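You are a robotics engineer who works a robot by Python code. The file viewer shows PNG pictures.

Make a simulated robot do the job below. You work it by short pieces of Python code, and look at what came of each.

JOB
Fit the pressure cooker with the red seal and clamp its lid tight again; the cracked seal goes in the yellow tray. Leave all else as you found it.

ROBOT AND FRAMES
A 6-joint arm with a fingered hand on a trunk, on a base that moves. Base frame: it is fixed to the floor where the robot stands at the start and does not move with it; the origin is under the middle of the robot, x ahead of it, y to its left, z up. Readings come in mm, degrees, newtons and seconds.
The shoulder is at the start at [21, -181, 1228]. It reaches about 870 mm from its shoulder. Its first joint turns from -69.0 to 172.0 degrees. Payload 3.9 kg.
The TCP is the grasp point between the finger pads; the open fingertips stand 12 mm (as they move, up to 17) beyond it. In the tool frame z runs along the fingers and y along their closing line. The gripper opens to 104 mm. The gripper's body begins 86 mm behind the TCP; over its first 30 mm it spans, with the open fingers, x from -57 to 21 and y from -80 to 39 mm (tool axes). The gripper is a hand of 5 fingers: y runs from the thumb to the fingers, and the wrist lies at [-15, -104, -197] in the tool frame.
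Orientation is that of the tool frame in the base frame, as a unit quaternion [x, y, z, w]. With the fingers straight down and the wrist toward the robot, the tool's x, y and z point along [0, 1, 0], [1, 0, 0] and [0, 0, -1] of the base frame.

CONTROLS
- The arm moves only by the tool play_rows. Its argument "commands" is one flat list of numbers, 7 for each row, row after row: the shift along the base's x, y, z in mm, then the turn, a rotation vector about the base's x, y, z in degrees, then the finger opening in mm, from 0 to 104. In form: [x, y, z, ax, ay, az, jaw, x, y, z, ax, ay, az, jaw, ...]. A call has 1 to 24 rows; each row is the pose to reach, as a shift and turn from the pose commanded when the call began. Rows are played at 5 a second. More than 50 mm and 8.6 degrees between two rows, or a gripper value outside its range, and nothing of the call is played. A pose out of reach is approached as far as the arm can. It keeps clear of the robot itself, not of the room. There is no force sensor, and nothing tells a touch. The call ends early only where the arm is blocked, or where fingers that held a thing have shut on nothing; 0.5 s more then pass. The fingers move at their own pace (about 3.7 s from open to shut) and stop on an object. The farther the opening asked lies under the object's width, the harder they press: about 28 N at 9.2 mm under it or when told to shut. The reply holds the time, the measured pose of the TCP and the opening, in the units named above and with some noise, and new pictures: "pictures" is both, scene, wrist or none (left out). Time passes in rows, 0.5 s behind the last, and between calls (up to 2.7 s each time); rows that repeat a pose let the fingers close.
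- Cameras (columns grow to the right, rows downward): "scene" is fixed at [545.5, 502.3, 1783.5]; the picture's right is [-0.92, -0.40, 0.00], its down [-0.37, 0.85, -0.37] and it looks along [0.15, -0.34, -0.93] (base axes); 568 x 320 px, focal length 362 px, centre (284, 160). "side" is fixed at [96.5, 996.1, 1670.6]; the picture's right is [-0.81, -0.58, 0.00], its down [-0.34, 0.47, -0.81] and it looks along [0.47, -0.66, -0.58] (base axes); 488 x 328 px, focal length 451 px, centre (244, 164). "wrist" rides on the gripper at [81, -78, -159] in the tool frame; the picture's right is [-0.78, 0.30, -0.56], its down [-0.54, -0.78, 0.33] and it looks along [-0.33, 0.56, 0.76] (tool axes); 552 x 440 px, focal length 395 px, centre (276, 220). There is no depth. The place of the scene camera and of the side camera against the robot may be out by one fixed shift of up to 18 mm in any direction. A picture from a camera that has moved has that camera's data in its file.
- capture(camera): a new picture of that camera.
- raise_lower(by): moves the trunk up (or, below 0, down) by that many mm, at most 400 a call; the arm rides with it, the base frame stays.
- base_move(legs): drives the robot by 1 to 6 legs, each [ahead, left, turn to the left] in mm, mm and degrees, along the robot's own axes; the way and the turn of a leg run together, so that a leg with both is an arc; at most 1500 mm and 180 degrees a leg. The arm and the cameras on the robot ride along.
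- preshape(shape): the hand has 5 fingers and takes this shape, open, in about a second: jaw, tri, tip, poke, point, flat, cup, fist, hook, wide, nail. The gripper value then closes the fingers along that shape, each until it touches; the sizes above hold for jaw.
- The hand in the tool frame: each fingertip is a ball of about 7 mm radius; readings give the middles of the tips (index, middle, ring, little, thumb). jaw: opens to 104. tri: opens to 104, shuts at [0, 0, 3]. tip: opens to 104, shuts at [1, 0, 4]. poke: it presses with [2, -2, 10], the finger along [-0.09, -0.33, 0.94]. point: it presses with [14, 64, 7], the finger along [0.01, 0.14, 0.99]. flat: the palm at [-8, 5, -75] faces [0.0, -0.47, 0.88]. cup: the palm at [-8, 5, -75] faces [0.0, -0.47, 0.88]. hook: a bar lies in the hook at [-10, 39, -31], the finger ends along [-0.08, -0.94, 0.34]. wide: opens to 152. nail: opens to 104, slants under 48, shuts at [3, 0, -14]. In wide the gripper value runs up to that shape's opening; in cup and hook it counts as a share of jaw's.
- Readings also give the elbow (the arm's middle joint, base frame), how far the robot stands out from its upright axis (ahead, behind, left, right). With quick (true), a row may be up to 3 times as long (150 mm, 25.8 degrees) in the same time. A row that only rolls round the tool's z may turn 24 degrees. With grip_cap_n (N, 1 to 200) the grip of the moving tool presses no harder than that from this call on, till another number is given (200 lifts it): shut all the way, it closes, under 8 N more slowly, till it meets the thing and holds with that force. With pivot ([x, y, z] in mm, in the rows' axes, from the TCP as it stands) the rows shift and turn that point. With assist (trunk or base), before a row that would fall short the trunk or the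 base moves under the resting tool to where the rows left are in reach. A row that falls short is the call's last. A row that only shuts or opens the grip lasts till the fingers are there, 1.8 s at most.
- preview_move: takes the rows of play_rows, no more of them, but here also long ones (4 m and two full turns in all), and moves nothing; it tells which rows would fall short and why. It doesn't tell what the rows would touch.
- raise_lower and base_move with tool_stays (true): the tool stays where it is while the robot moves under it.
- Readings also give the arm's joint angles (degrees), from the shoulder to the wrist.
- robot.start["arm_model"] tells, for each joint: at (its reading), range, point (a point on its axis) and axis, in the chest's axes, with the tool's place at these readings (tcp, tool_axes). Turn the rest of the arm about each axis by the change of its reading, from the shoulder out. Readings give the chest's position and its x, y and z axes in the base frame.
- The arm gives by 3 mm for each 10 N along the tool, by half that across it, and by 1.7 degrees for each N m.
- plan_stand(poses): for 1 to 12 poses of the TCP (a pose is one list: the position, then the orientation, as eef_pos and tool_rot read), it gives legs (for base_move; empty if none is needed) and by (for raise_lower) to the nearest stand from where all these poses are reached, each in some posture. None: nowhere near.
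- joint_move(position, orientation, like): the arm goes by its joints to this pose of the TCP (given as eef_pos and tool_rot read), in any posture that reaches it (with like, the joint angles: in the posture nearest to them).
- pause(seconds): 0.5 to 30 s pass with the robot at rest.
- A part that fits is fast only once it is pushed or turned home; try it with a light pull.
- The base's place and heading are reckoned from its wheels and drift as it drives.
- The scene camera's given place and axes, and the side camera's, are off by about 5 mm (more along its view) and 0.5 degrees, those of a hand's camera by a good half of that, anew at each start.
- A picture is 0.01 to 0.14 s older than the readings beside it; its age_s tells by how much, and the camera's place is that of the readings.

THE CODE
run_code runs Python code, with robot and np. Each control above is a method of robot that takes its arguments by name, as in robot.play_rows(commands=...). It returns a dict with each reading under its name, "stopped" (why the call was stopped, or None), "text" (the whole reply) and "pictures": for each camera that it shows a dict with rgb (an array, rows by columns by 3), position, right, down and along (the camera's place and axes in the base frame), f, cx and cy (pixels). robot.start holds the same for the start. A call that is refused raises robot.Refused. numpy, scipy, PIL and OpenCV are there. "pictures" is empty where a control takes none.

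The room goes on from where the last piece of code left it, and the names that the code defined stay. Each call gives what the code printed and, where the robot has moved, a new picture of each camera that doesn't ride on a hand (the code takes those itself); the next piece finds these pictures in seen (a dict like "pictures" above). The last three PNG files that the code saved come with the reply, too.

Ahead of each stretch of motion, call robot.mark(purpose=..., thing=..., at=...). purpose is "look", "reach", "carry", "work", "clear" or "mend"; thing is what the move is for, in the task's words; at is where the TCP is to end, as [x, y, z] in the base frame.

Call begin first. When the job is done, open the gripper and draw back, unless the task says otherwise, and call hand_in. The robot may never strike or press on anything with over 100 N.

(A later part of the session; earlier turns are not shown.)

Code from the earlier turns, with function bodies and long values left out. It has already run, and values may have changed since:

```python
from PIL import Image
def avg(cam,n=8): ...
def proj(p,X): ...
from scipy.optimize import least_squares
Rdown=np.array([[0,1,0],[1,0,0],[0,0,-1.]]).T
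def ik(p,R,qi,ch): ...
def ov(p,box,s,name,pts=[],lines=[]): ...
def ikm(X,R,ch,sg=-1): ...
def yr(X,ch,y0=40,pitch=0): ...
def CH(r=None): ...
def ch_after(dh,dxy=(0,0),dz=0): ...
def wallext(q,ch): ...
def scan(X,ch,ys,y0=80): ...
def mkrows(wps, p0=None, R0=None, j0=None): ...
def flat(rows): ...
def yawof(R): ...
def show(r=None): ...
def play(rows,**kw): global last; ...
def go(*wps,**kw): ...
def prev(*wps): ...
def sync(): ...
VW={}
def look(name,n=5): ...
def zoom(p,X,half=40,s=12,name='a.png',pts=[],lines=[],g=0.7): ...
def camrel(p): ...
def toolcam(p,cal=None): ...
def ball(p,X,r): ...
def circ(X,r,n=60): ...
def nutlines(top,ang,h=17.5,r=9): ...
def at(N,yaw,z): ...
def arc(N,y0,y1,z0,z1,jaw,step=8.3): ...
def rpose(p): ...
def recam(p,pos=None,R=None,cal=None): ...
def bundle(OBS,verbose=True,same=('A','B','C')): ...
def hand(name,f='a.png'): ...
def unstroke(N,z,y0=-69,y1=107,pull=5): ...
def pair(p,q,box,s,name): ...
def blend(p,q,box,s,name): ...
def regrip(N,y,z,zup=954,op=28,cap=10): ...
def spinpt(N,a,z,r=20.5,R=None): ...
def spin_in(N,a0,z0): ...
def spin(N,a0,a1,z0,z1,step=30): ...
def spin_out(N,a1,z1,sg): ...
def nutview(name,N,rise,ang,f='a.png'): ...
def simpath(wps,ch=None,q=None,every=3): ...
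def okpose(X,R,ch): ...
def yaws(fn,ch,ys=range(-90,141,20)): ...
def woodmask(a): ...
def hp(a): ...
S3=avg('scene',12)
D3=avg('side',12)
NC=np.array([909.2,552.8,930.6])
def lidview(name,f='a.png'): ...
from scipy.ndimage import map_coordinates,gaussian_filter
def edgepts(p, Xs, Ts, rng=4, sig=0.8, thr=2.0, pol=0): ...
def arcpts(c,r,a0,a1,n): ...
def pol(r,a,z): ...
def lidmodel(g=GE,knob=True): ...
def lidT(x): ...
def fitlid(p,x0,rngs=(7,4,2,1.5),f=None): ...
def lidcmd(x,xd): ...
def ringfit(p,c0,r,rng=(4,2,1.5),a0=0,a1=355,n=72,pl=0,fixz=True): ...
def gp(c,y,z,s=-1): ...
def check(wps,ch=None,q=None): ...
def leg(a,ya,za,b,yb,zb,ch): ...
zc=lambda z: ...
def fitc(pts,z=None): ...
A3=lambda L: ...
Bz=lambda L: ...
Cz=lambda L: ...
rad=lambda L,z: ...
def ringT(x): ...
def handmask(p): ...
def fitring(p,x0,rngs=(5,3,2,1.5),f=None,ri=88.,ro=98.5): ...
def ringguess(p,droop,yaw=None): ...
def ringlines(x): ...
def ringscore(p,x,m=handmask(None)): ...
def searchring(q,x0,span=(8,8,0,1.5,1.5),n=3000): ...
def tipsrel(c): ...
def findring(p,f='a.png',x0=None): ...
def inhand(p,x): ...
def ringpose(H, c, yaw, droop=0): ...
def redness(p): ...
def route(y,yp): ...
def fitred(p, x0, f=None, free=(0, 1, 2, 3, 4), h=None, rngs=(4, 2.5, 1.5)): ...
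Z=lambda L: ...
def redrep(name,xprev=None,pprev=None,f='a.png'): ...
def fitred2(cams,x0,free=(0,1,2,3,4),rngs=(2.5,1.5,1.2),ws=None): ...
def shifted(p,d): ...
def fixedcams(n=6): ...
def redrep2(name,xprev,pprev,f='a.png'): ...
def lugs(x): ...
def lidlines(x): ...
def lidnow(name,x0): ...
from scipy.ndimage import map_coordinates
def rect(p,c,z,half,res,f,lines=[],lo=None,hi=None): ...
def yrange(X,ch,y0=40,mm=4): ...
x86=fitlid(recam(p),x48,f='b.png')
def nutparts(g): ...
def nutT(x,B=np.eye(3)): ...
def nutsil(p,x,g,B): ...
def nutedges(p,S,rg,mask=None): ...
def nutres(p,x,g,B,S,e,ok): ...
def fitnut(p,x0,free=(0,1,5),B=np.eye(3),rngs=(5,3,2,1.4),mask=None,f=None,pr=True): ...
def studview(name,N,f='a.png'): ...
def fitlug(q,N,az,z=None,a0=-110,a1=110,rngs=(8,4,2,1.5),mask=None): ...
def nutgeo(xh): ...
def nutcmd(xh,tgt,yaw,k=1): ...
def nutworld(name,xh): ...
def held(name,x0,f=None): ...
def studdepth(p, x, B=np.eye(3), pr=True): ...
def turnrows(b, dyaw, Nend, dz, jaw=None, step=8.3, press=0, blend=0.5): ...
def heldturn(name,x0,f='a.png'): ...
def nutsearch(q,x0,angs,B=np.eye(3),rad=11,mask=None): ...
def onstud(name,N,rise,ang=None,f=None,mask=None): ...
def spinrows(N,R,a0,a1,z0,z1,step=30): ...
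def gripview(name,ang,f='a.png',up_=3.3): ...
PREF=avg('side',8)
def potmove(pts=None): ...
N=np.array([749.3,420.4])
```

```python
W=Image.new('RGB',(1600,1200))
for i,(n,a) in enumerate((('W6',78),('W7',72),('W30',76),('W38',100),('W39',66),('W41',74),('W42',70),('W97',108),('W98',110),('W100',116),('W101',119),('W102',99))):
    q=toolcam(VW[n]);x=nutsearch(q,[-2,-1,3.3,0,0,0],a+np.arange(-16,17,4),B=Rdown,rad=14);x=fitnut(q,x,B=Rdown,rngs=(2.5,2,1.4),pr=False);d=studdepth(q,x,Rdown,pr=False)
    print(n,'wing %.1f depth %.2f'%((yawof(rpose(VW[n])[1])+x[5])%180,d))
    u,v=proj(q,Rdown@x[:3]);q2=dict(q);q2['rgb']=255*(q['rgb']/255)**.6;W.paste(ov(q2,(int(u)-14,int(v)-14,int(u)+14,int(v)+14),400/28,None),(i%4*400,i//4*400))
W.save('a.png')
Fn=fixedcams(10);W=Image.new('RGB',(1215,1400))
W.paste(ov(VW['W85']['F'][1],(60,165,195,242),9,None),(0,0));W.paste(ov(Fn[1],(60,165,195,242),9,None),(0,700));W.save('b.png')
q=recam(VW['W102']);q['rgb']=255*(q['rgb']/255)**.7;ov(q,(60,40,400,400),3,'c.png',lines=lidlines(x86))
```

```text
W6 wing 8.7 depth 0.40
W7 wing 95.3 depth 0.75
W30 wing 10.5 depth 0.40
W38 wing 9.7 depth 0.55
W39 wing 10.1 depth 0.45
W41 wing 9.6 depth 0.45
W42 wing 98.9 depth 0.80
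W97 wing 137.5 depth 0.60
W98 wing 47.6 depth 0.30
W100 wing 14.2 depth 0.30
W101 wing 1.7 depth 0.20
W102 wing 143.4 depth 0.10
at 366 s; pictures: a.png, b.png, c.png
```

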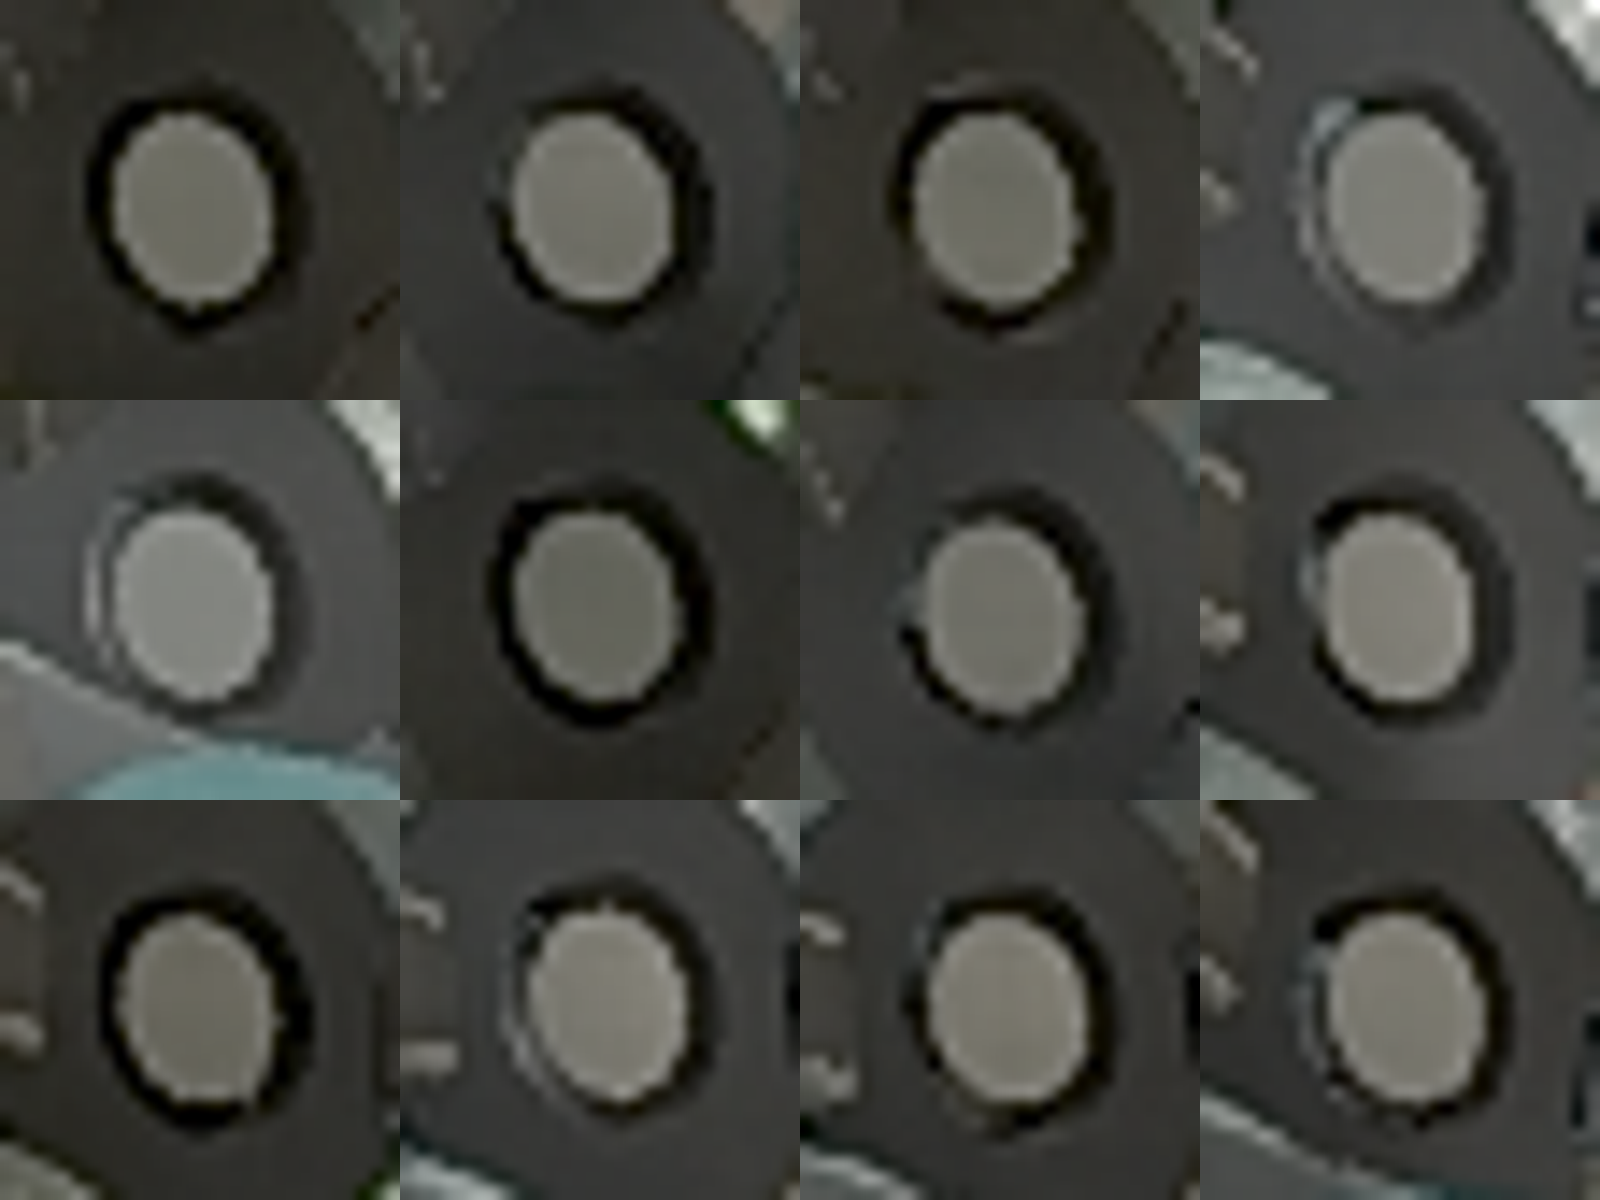

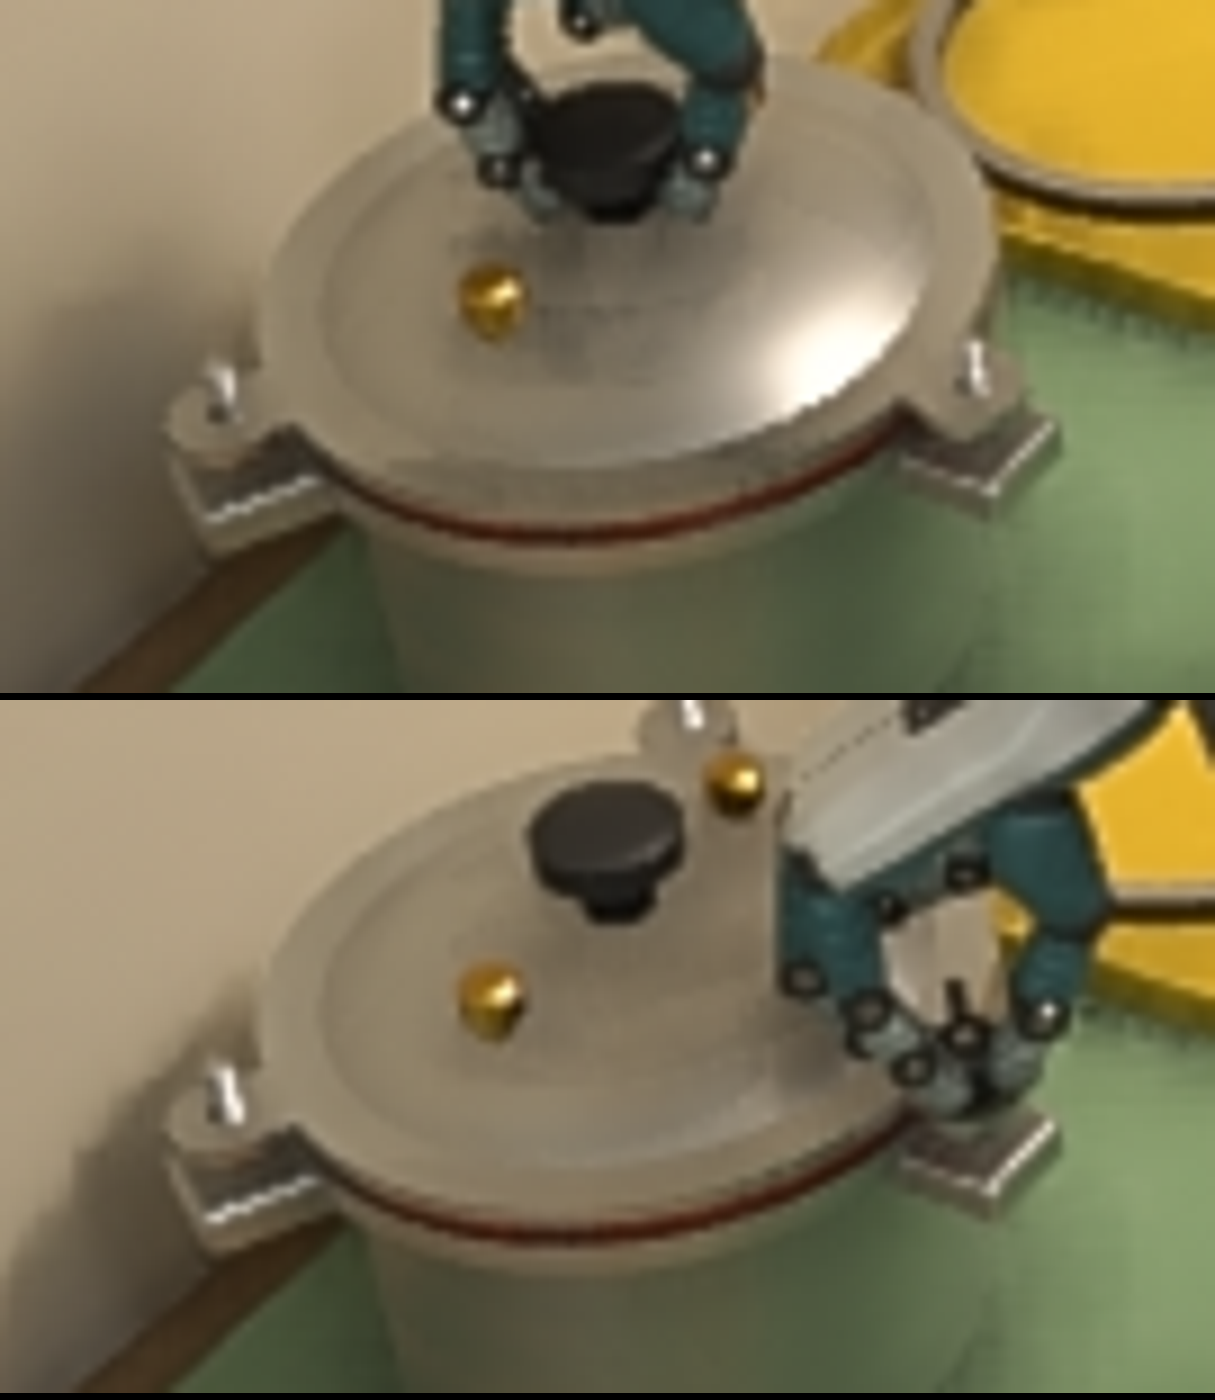

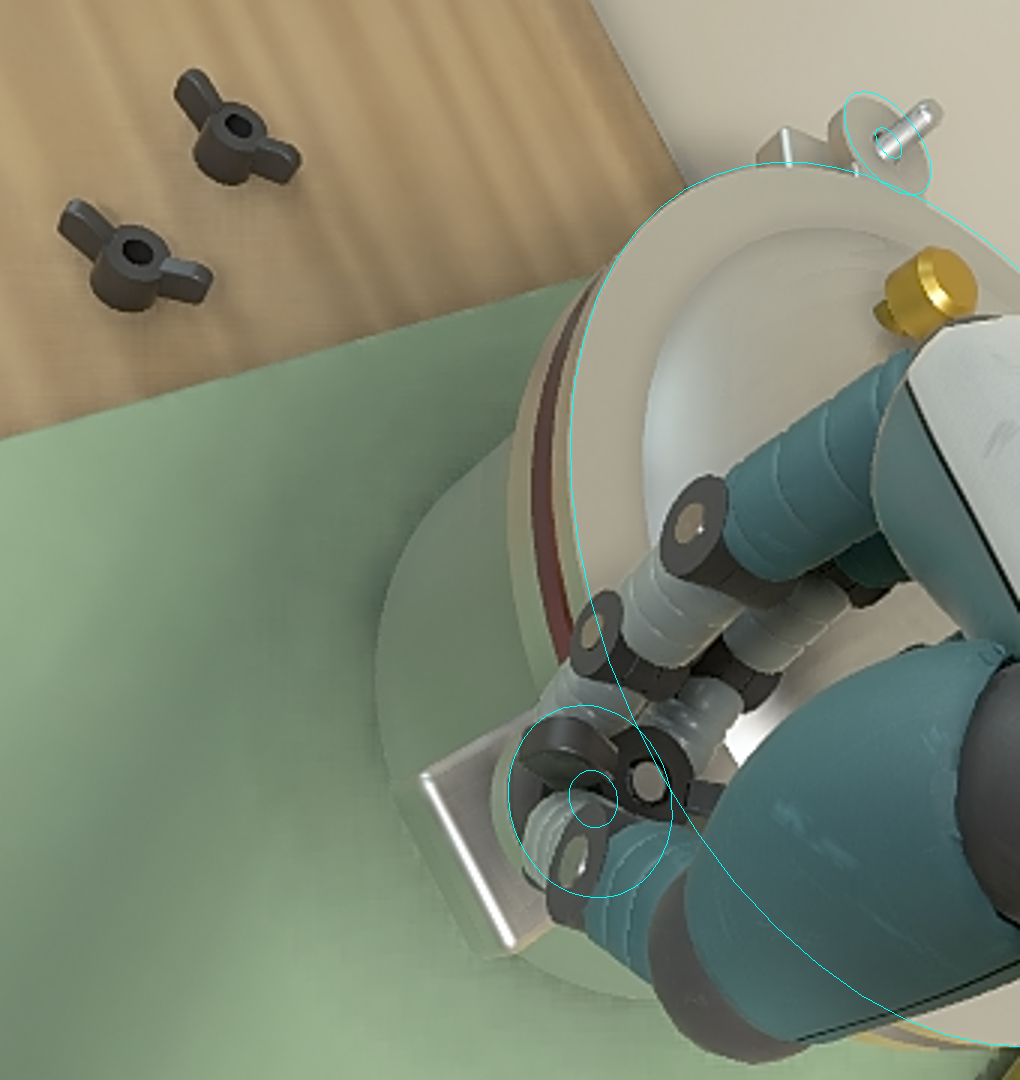

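```python
W=Image.new('RGB',(1500,1000))
for i,n in enumerate(('W48','W86','W38','W100','W101','W102')):
    q=recam(VW[n]);W.paste(zoom(q,NC-[0,0,12],25,10,None,lines=[circ(NC,3),circ(NC-[0,0,17.5],4.8),circ(NC-[0,0,17.5],16)]),(i%3*500,i//3*500))
W.save('a.png')
```

```text
box (123, 117, 173, 167) scale 10
box (134, 112, 184, 162) scale 10
box (437, 216, 487, 266) scale 10
box (419, 177, 469, 227) scale 10
box (384, 119, 434, 169) scale 10
box (336, 58, 386, 108) scale 10
at 366 s; pictures: a.png
```

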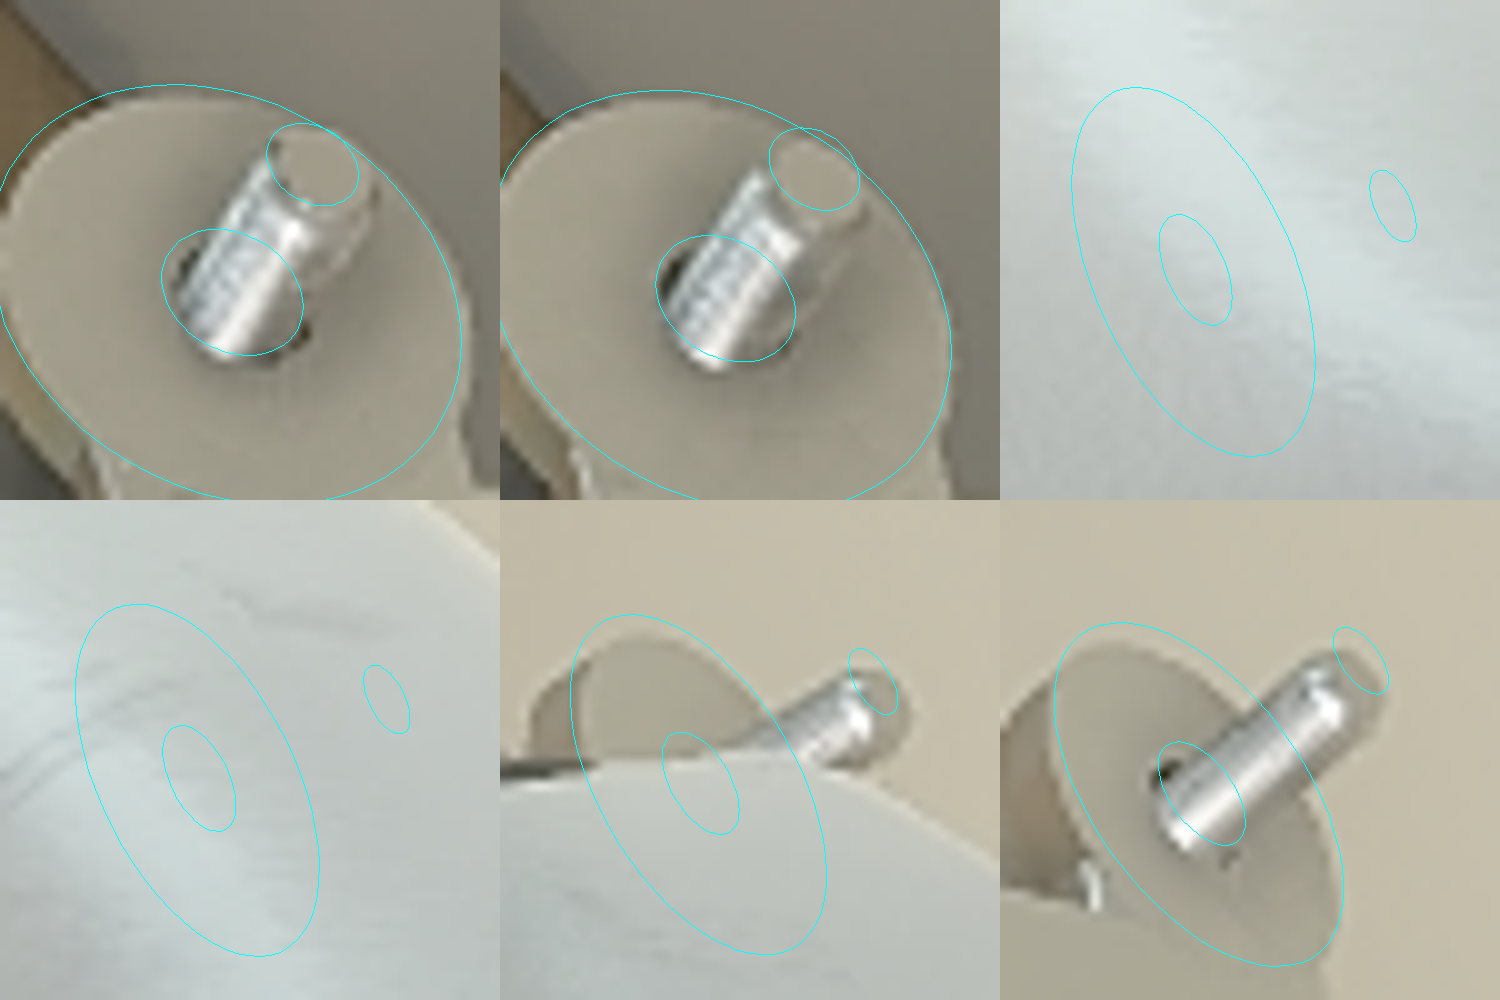

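```python
play(arc(N,44,8,927.8,927.7,0,step=6),grip_cap_n=22)
xg=gripview('W103',115);potmove()
```

```text
t 367.2 pos [750.7, 424.1, 927.8] yaw 7.9 tilt [-0.09  0.08] open 7.1 q [11.5, 4.2, 0.0, 101.3, -15.3, -81.2, 31.3] stopped None 
   tips [[9.6, 3.6, 3.6], [-8.8, 10.6, 4.3], [-24.7, -4.5, -65.6], [-36.7, -5.1, -70.8], [0.2, -15.1, 1.5]]
nut [ -1.93  -4.67   3.3    0.     0.   102.81] med 0.22 157 / 267
  depth 0.05 side -0.1 corr 0.95
WING 110.7 nut at [749.43 419.2  931.1 ] read-cmd [-0.36  0.42  0.1 ]
pot shift in side picture (mm) [-0.1 -0.1] [ 0.  -0.1]
at 367 s; pictures: scene, side, a.png
```

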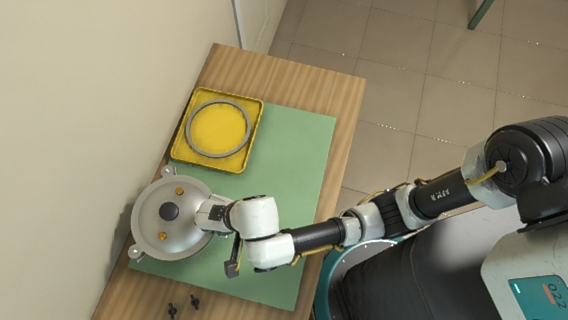

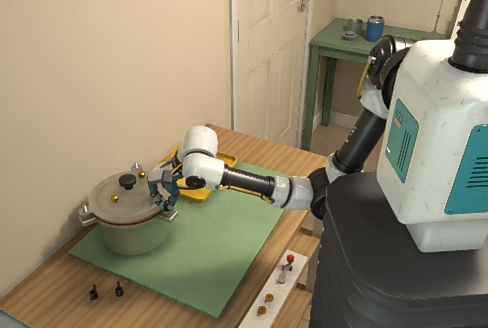

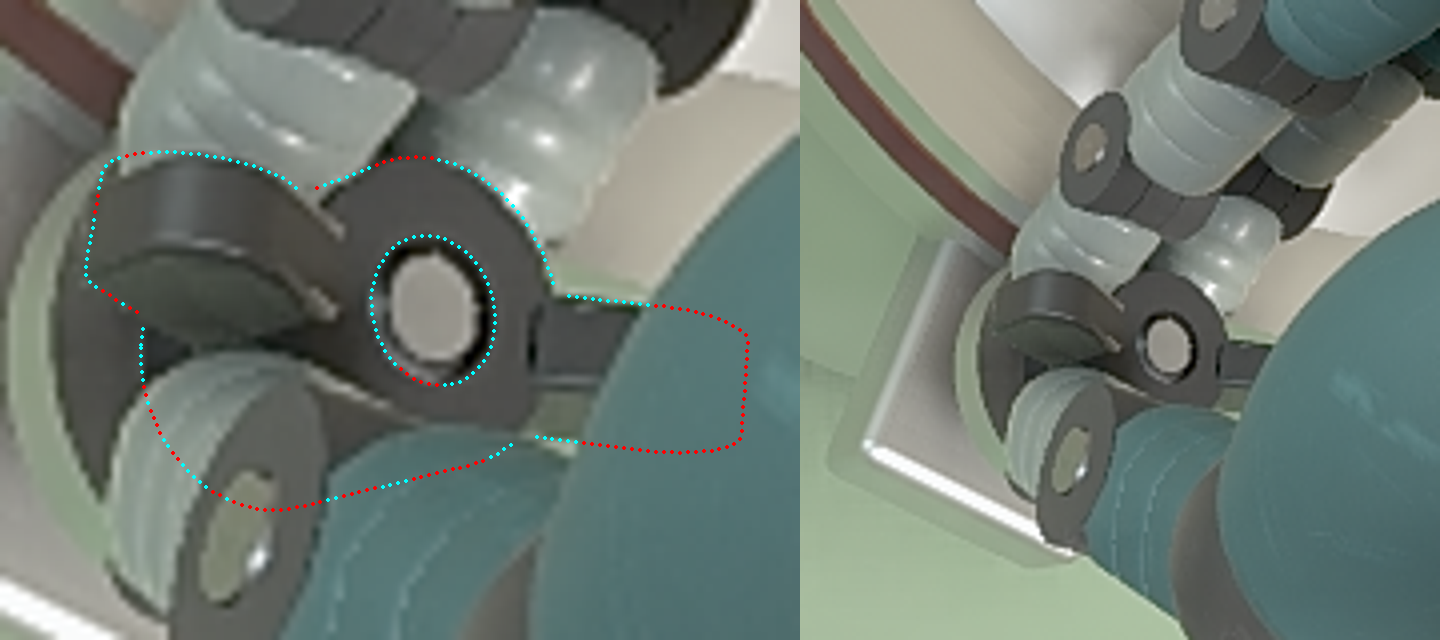

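```python
play(arc(N,8,-32,927.7,927.5,0,step=6),grip_cap_n=22)
xg=gripview('W104',118);potmove()
```

```text
t 369.1 pos [752.4, 423.7, 925.9] yaw -32.1 tilt [-0.26 -0.01] open 7.9 q [20.1, -2.7, 0.0, 86.5, -37.7, -93.5, 66.7] stopped None 
   tips [[8.5, 2.6, 3.0], [-10.1, 10.3, 4.1], [-24.7, -4.5, -65.6], [-36.7, -5.1, -70.8], [0.6, -13.8, 2.0]]
nut [ -1.65  -5.01   3.3    0.     0.   101.55] med 0.2 138 / 268
  depth -0.15 side -0.0 corr 0.96
WING 69.5 nut at [748.35 420.33 929.21] read-cmd [-0.36  1.92 -1.6 ]
pot shift in side picture (mm) [ 0.2 -0. ] [ 0.1 -0.2]
at 369 s; pictures: scene, side, a.png
```

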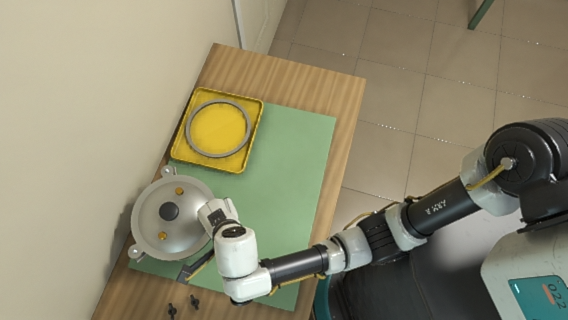

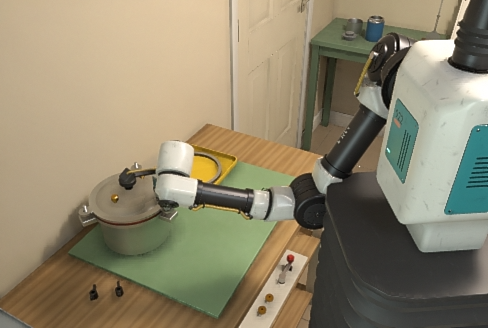

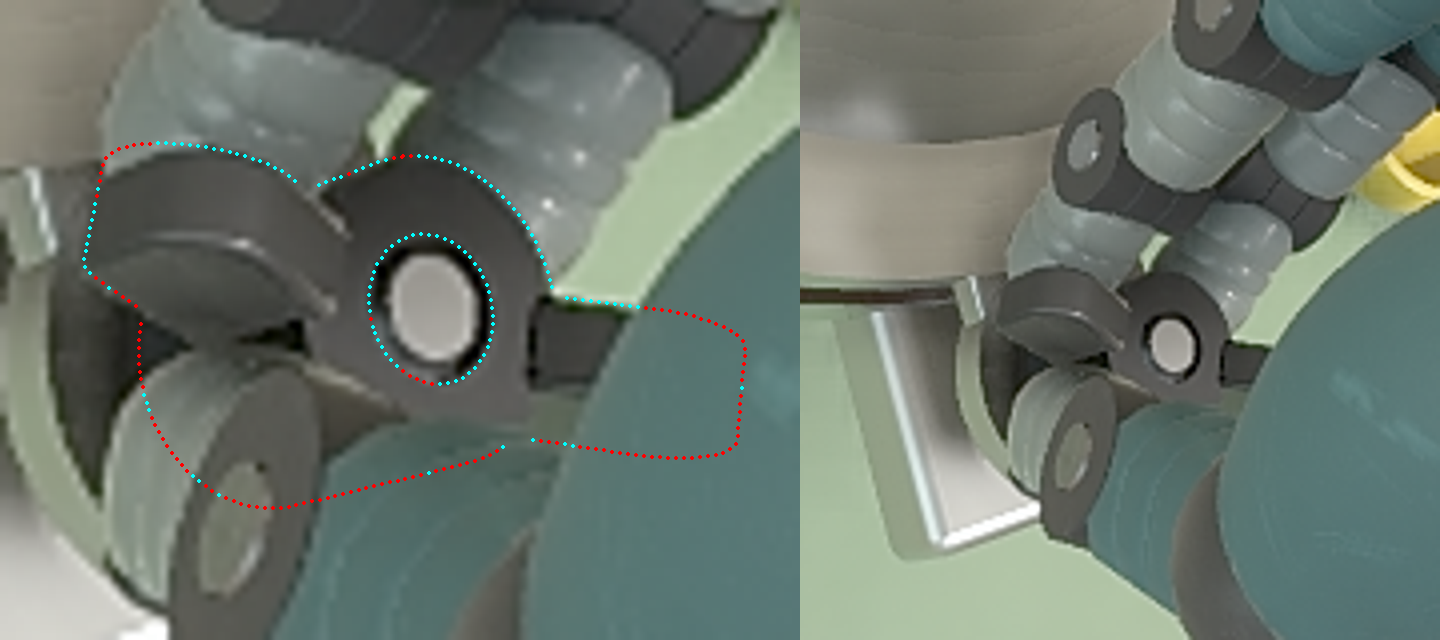

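```python
Dn=avg('side',12);Sn=avg('scene',12)
def pshift(A,B,box):
    x0,y0,x1,y1=box;yy,xx=np.mgrid[y0:y1,x0:x1];out=[]
    def hp(p,v):
        L=np.log(np.asarray(p['rgb'],float)+15);a=np.stack([map_coordinates(L[...,c],[yy+v[1],xx+v[0]],order=3) for c in range(3)],-1);return (a-gaussian_filter(a,(2,2,0))).ravel()
    a=hp(A,(0,0));return np.round(least_squares(lambda v:hp(B,v)-a,[.01,.01],loss='soft_l1',f_scale=.02).x*2.6,2)
for nm,box in (('knob',(116,171,130,188)),('valve',(108,192,121,205)),('lugC',(76,206,84,217)),('rim left',(86,180,100,204)),('bracket',(78,218,97,229))):
    print(nm,'vs PREF',pshift(PREF,Dn,box),'vs old seated',pshift(D3,Dn,box),'PREF vs old',pshift(D3,PREF,box))
W=Image.new('RGB',(1500,1100))
for i,p in enumerate((D3,PREF,Dn)):W.paste(ov(p,(72,160,142,232),500/70,None),(i*500,0))
W.paste(ov(S3,(120,160,205,270),5.2,None),(0,520));W.paste(ov(Sn,(120,160,205,270),5.2,None),(1000,520));W.save('a.png')
```

```text
knob vs PREF [ 0.07 -0.18] vs old seated [-0.65 -0.38] PREF vs old [-0.7  -0.12]
valve vs PREF [ 0.35 -0.16] vs old seated [-0.22 -0.29] PREF vs old [-0.57 -0.23]
lugC vs PREF [0.4  0.46] vs old seated [0.13 0.03] PREF vs old [-0.42 -0.17]
rim left vs PREF [0.25 0.91] vs old seated [-0.29 -0.53] PREF vs old [-0.85 -1.67]
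bracket vs PREF [ 0.09 -0.  ] vs old seated [0.2  0.05] PREF vs old [0.12 0.07]
at 369 s; pictures: a.png
```

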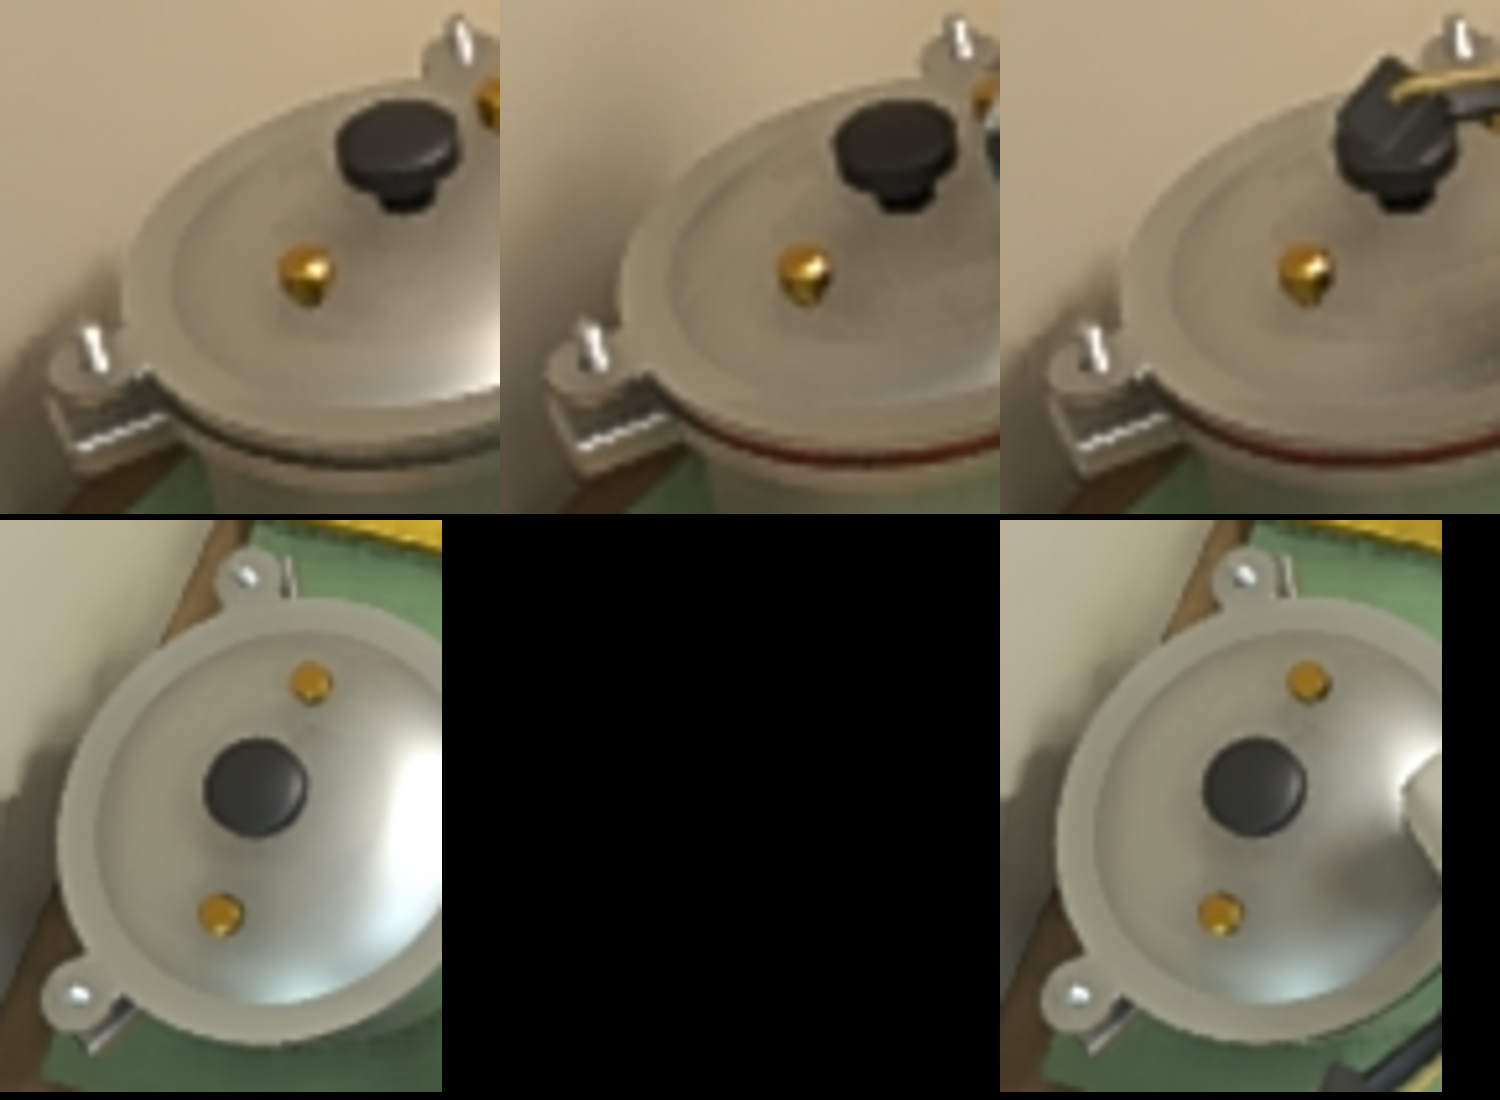

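```python
play(arc(N,-32,-65,927.5,927.4,0,step=6),grip_cap_n=22)
xg=gripview('W105',118);potmove()
Dn=avg('side',12)
for nm,box in (('knob',(116,171,130,188)),('valve',(108,192,121,205)),('lugC',(76,206,84,217))):print(nm,pshift(PREF,Dn,box))
```

```text
t 370.7 pos [753.1, 421.0, 926.4] yaw -65.2 tilt [-0.02  0.11] open 6.7 q [29.8, -3.1, 0.0, 70.9, -40.3, -108.5, 97.2] stopped None 
   tips [[8.6, 3.4, 3.8], [-4.5, 11.6, 3.4], [-24.7, -4.5, -65.6], [-36.7, -5.1, -70.8], [-1.0, -13.5, 1.5]]
nut [ -0.98  -5.11   3.3    0.     0.   108.41] med 0.22 155 / 262
  depth -0.25 side -0.1 corr 0.96
WING 43.3 nut at [748.05 419.73 929.7 ] read-cmd [ 0.15  1.33 -1.  ]
pot shift in side picture (mm) [ 0.3 -0. ] [ 0.1 -0.2]
knob [ 0.16 -0.24]
valve [ 0.35 -0.32]
lugC [0.52 0.37]
at 371 s; pictures: scene, side, a.png
```

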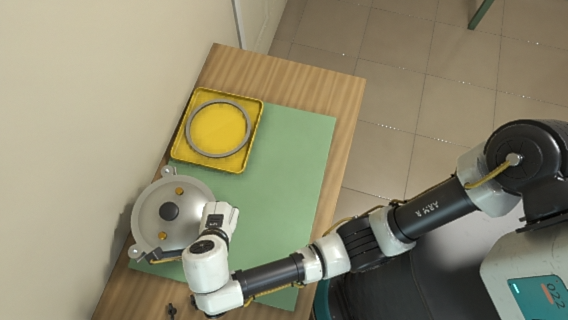

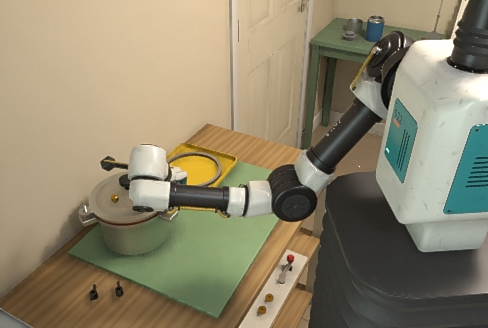

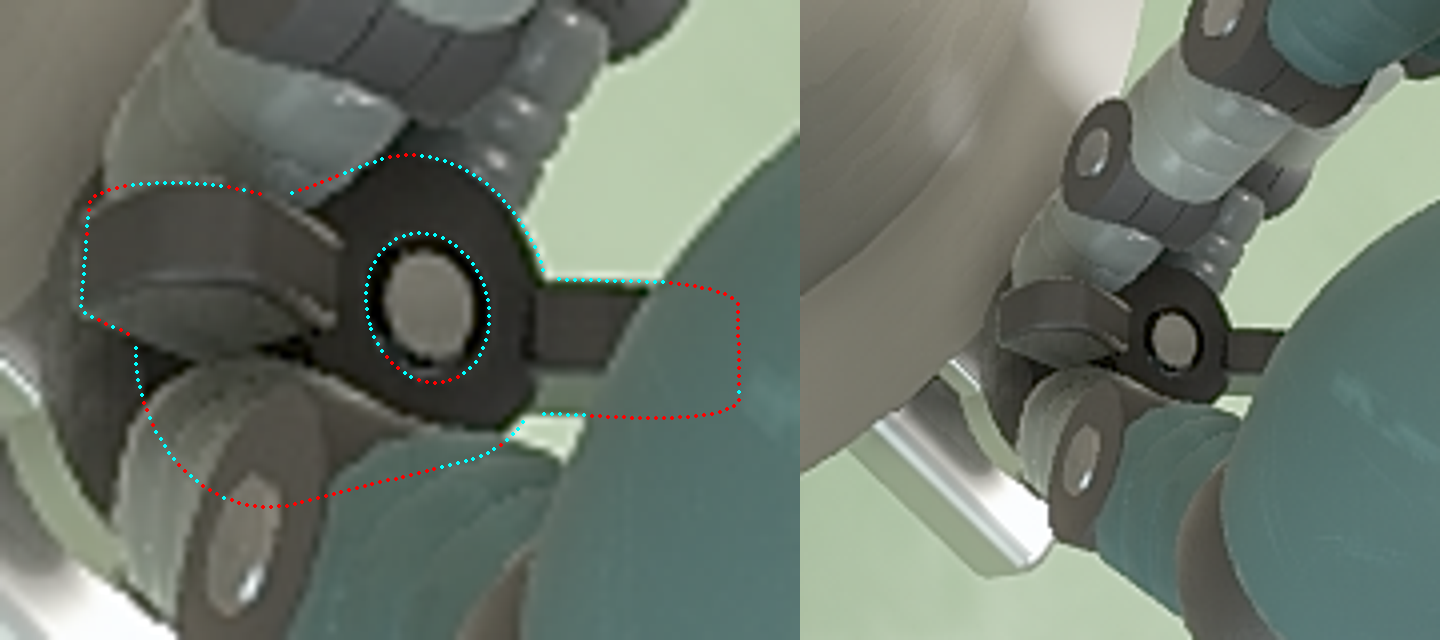

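```python
NO=np.array([-1.8,-2.2,0.]);N=np.array([749.0,420.3])
regrip(N,109,927.5,zup=952,op=28,cap=20)
xg=gripview('W106',114)
play(arc(N,109,89,927.5,927.5,0,step=5),grip_cap_n=20)
xg=gripview('W107',125,'b.png');potmove()
```

```text
t 376.7 pos [747.3, 422.0, 928.1] yaw 108.6 tilt [-0.34 -0.06] open 7.9 q [23.1, 27.8, 0.0, 87.6, 61.6, -95.1, -61.2] stopped None 
   tips [[9.3, 5.3, 2.6], [-9.8, 9.7, 4.3], [-24.7, -6.6, -59.7], [-35.9, -8.8, -66.1], [-0.2, -16.6, 3.6]]
nut [ -3.16  -1.4    3.3    0.     0.   113.14] med 0.25 178 / 261
  depth -0.30 side -0.0 corr 0.84
WING 41.9 nut at [749.65 419.46 931.39] read-cmd [0.72 0.21 0.6 ]
t 378.1 pos [746.0, 423.2, 927.9] yaw 88.9 tilt [-0.11  0.23] open 6.7 q [15.9, 28.7, 0.0, 96.8, 55.1, -84.1, -41.0] stopped None 
   tips [[8.6, 6.1, 3.1], [-7.6, 8.7, 4.0], [-24.8, -3.5, -66.4], [-36.8, -5.1, -70.6], [-1.2, -15.7, 3.1]]
nut [ -3.24  -1.54   3.3    0.     0.   116.23] med 0.31 181 / 261
  depth -0.25 side -0.1 corr 0.76
WING 25.1 nut at [747.48 419.92 931.19] read-cmd [-1.24  0.67  0.4 ]
pot shift in side picture (mm) [0.2 0. ] [ 0.1 -0.1]
at 378 s; pictures: scene, side, a.png, b.png
```

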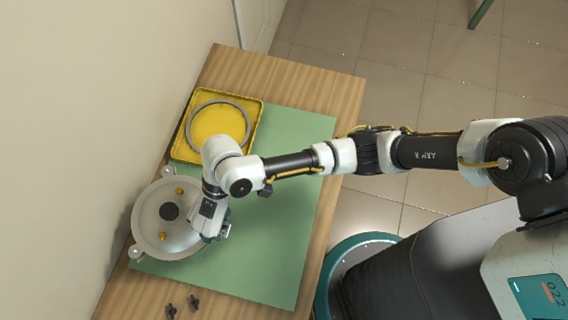

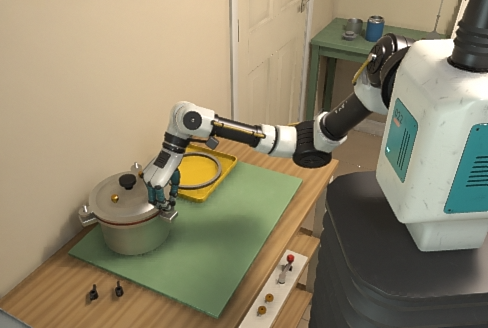

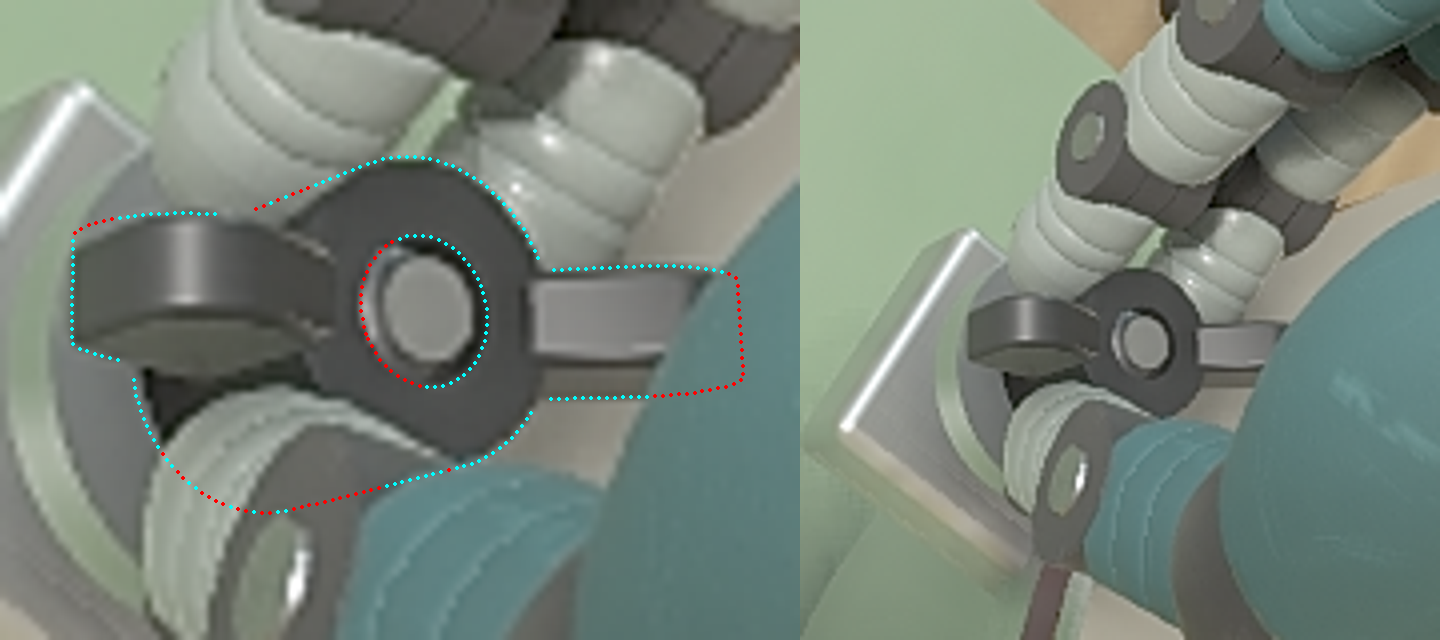

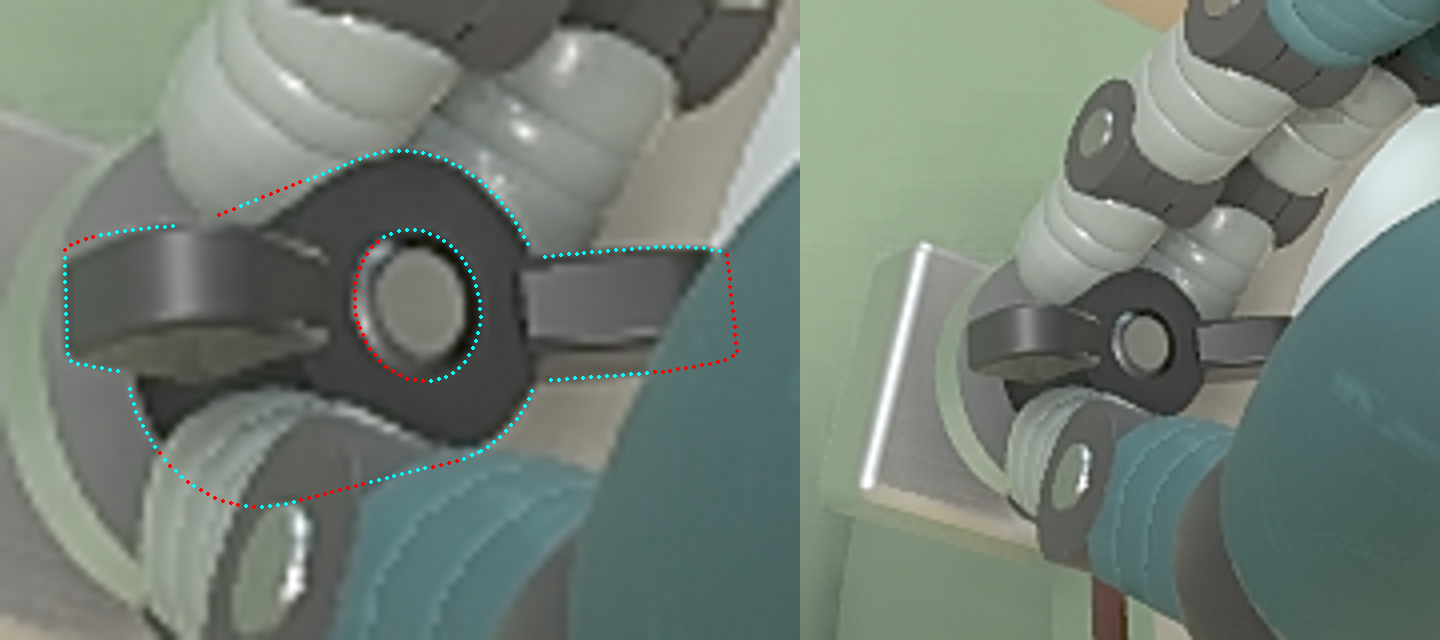

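```python
play(arc(N,89,53,927.5,927.4,0,step=6),grip_cap_n=20)
xg=gripview('W108',125,'a.png');potmove()
Dn=avg('side',12)
for nm,box in (('knob',(116,171,130,188)),('valve',(108,192,121,205)),('lugC',(76,206,84,217))):print(nm,pshift(PREF,Dn,box))
```

```text
t 379.7 pos [747.0, 423.9, 928.3] yaw 52.9 tilt [-0.29  0.22] open 7.0 q [8.8, 21.2, 0.0, 106.0, 26.7, -76.7, -5.6] stopped None 
   tips [[8.5, 4.7, 2.7], [-10.7, 9.5, 3.4], [-24.8, -3.5, -66.4], [-36.8, -5.1, -70.6], [-1.5, -16.7, 3.0]]
nut [ -2.58  -3.4    3.3    0.     0.   113.93] med 0.25 163 / 260
  depth -0.45 side -0.0 corr 0.86
WING 166.9 nut at [748.17 419.78 931.58] read-cmd [-1.89  0.76  0.9 ]
pot shift in side picture (mm) [ 0.3 -0.2] [0.3 0.1]
knob [ 1.09 -0.96]
valve [ 1.23 -1.04]
lugC [0.63 0.28]
at 380 s; pictures: scene, side, a.png
```

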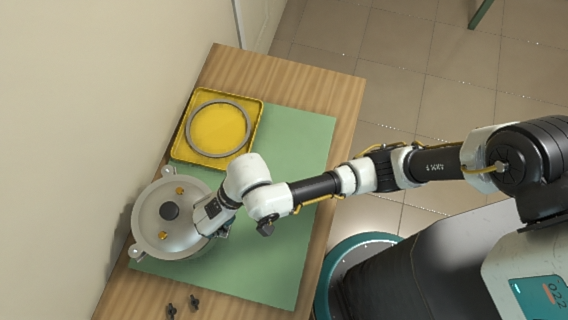

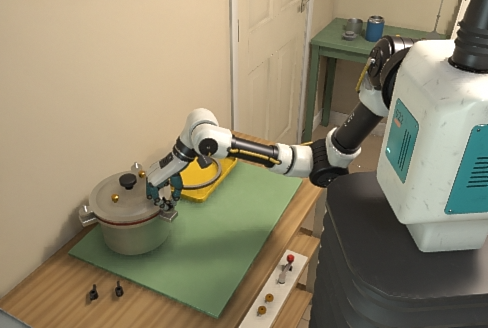

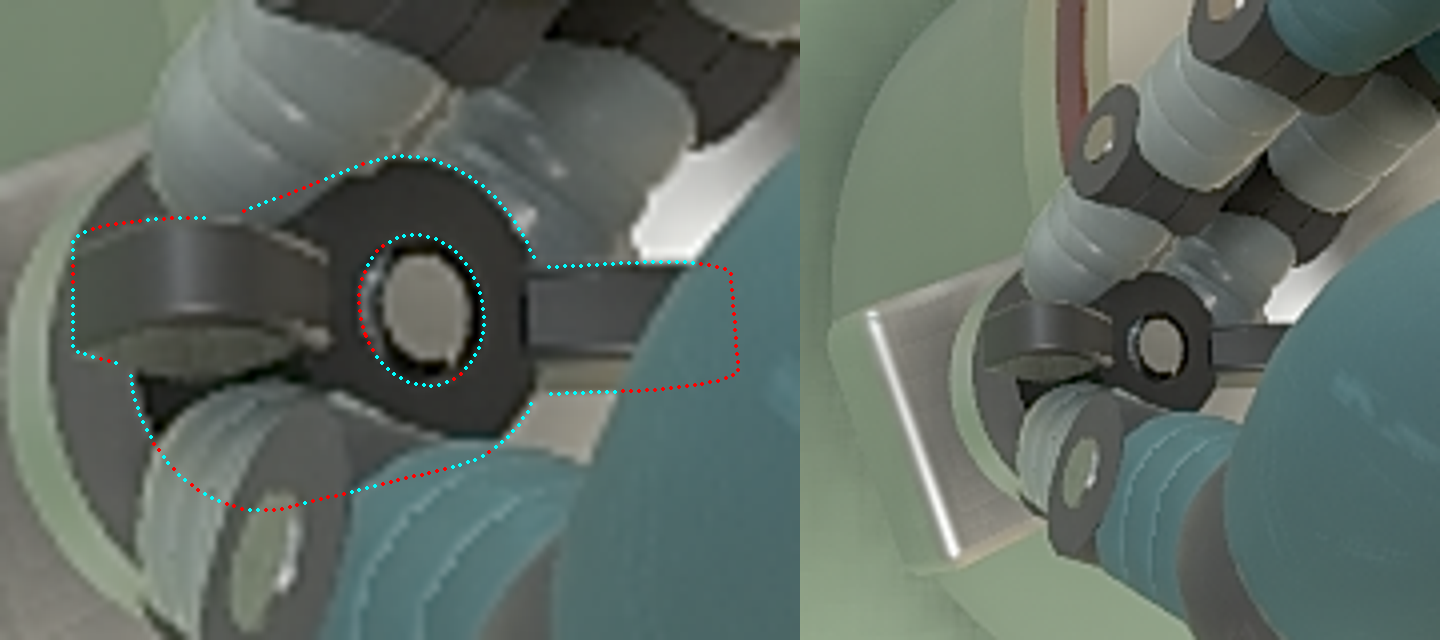

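```python
rows=arc(np.array([748.6,420.4]),53,128,927.4,927.7,0)
print(robot.preview_move(commands=flat(rows))['text'])
robot.mark(purpose='mend',thing='wing nut',at=rows[-1][0].tolist())
play(rows,grip_cap_n=16)
xg=gripview('W109',110,'a.png');potmove()
def lidtilt():
    Dn=avg('side',12)
    print(*[(nm,pshift(PREF,Dn,box).tolist()) for nm,box in (('knob',(116,171,130,188)),('valve',(108,192,121,205)),('lugC',(76,206,84,217)),('foot',(100,232,160,258)))])
lidtilt()
```

```text
every row is in reach
fingertips at the last pose, as now bent (base frame): [[736.0, 421.0, 924.0], [748.0, 436.0, 923.0], [767.0, 434.0, 993.0], [778.0, 440.0, 998.0], [757.0, 410.0, 924.0]]
t 382.1 pos [744.7, 420.8, 928.2] yaw 128.2 tilt [ 0.07 -0.22] open 6.2 q [30.2, 24.8, 0.0, 78.2, 61.2, -106.9, -80.4] stopped None 
   tips [[9.3, 5.0, 3.4], [-9.3, 7.7, 4.0], [-24.8, -3.5, -66.4], [-36.8, -5.1, -70.6], [2.8, -15.8, 3.2]]
nut [-3.54 -2.31  3.3   0.    0.   92.99] med 0.21 164 / 279
  depth -0.30 side -0.1 corr 0.85
WING 41.1 nut at [748.7  419.45 931.51] read-cmd [-1.13 -0.23  0.5 ]
pot shift in side picture (mm) [ 0.3 -0. ] [ 0.2 -0. ]
('knob', [0.58, -0.0]) ('valve', [0.81, 0.19]) ('lugC', [0.58, 0.28]) ('foot', [0.16, 0.0])
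at 382 s; pictures: scene, side, a.png
```

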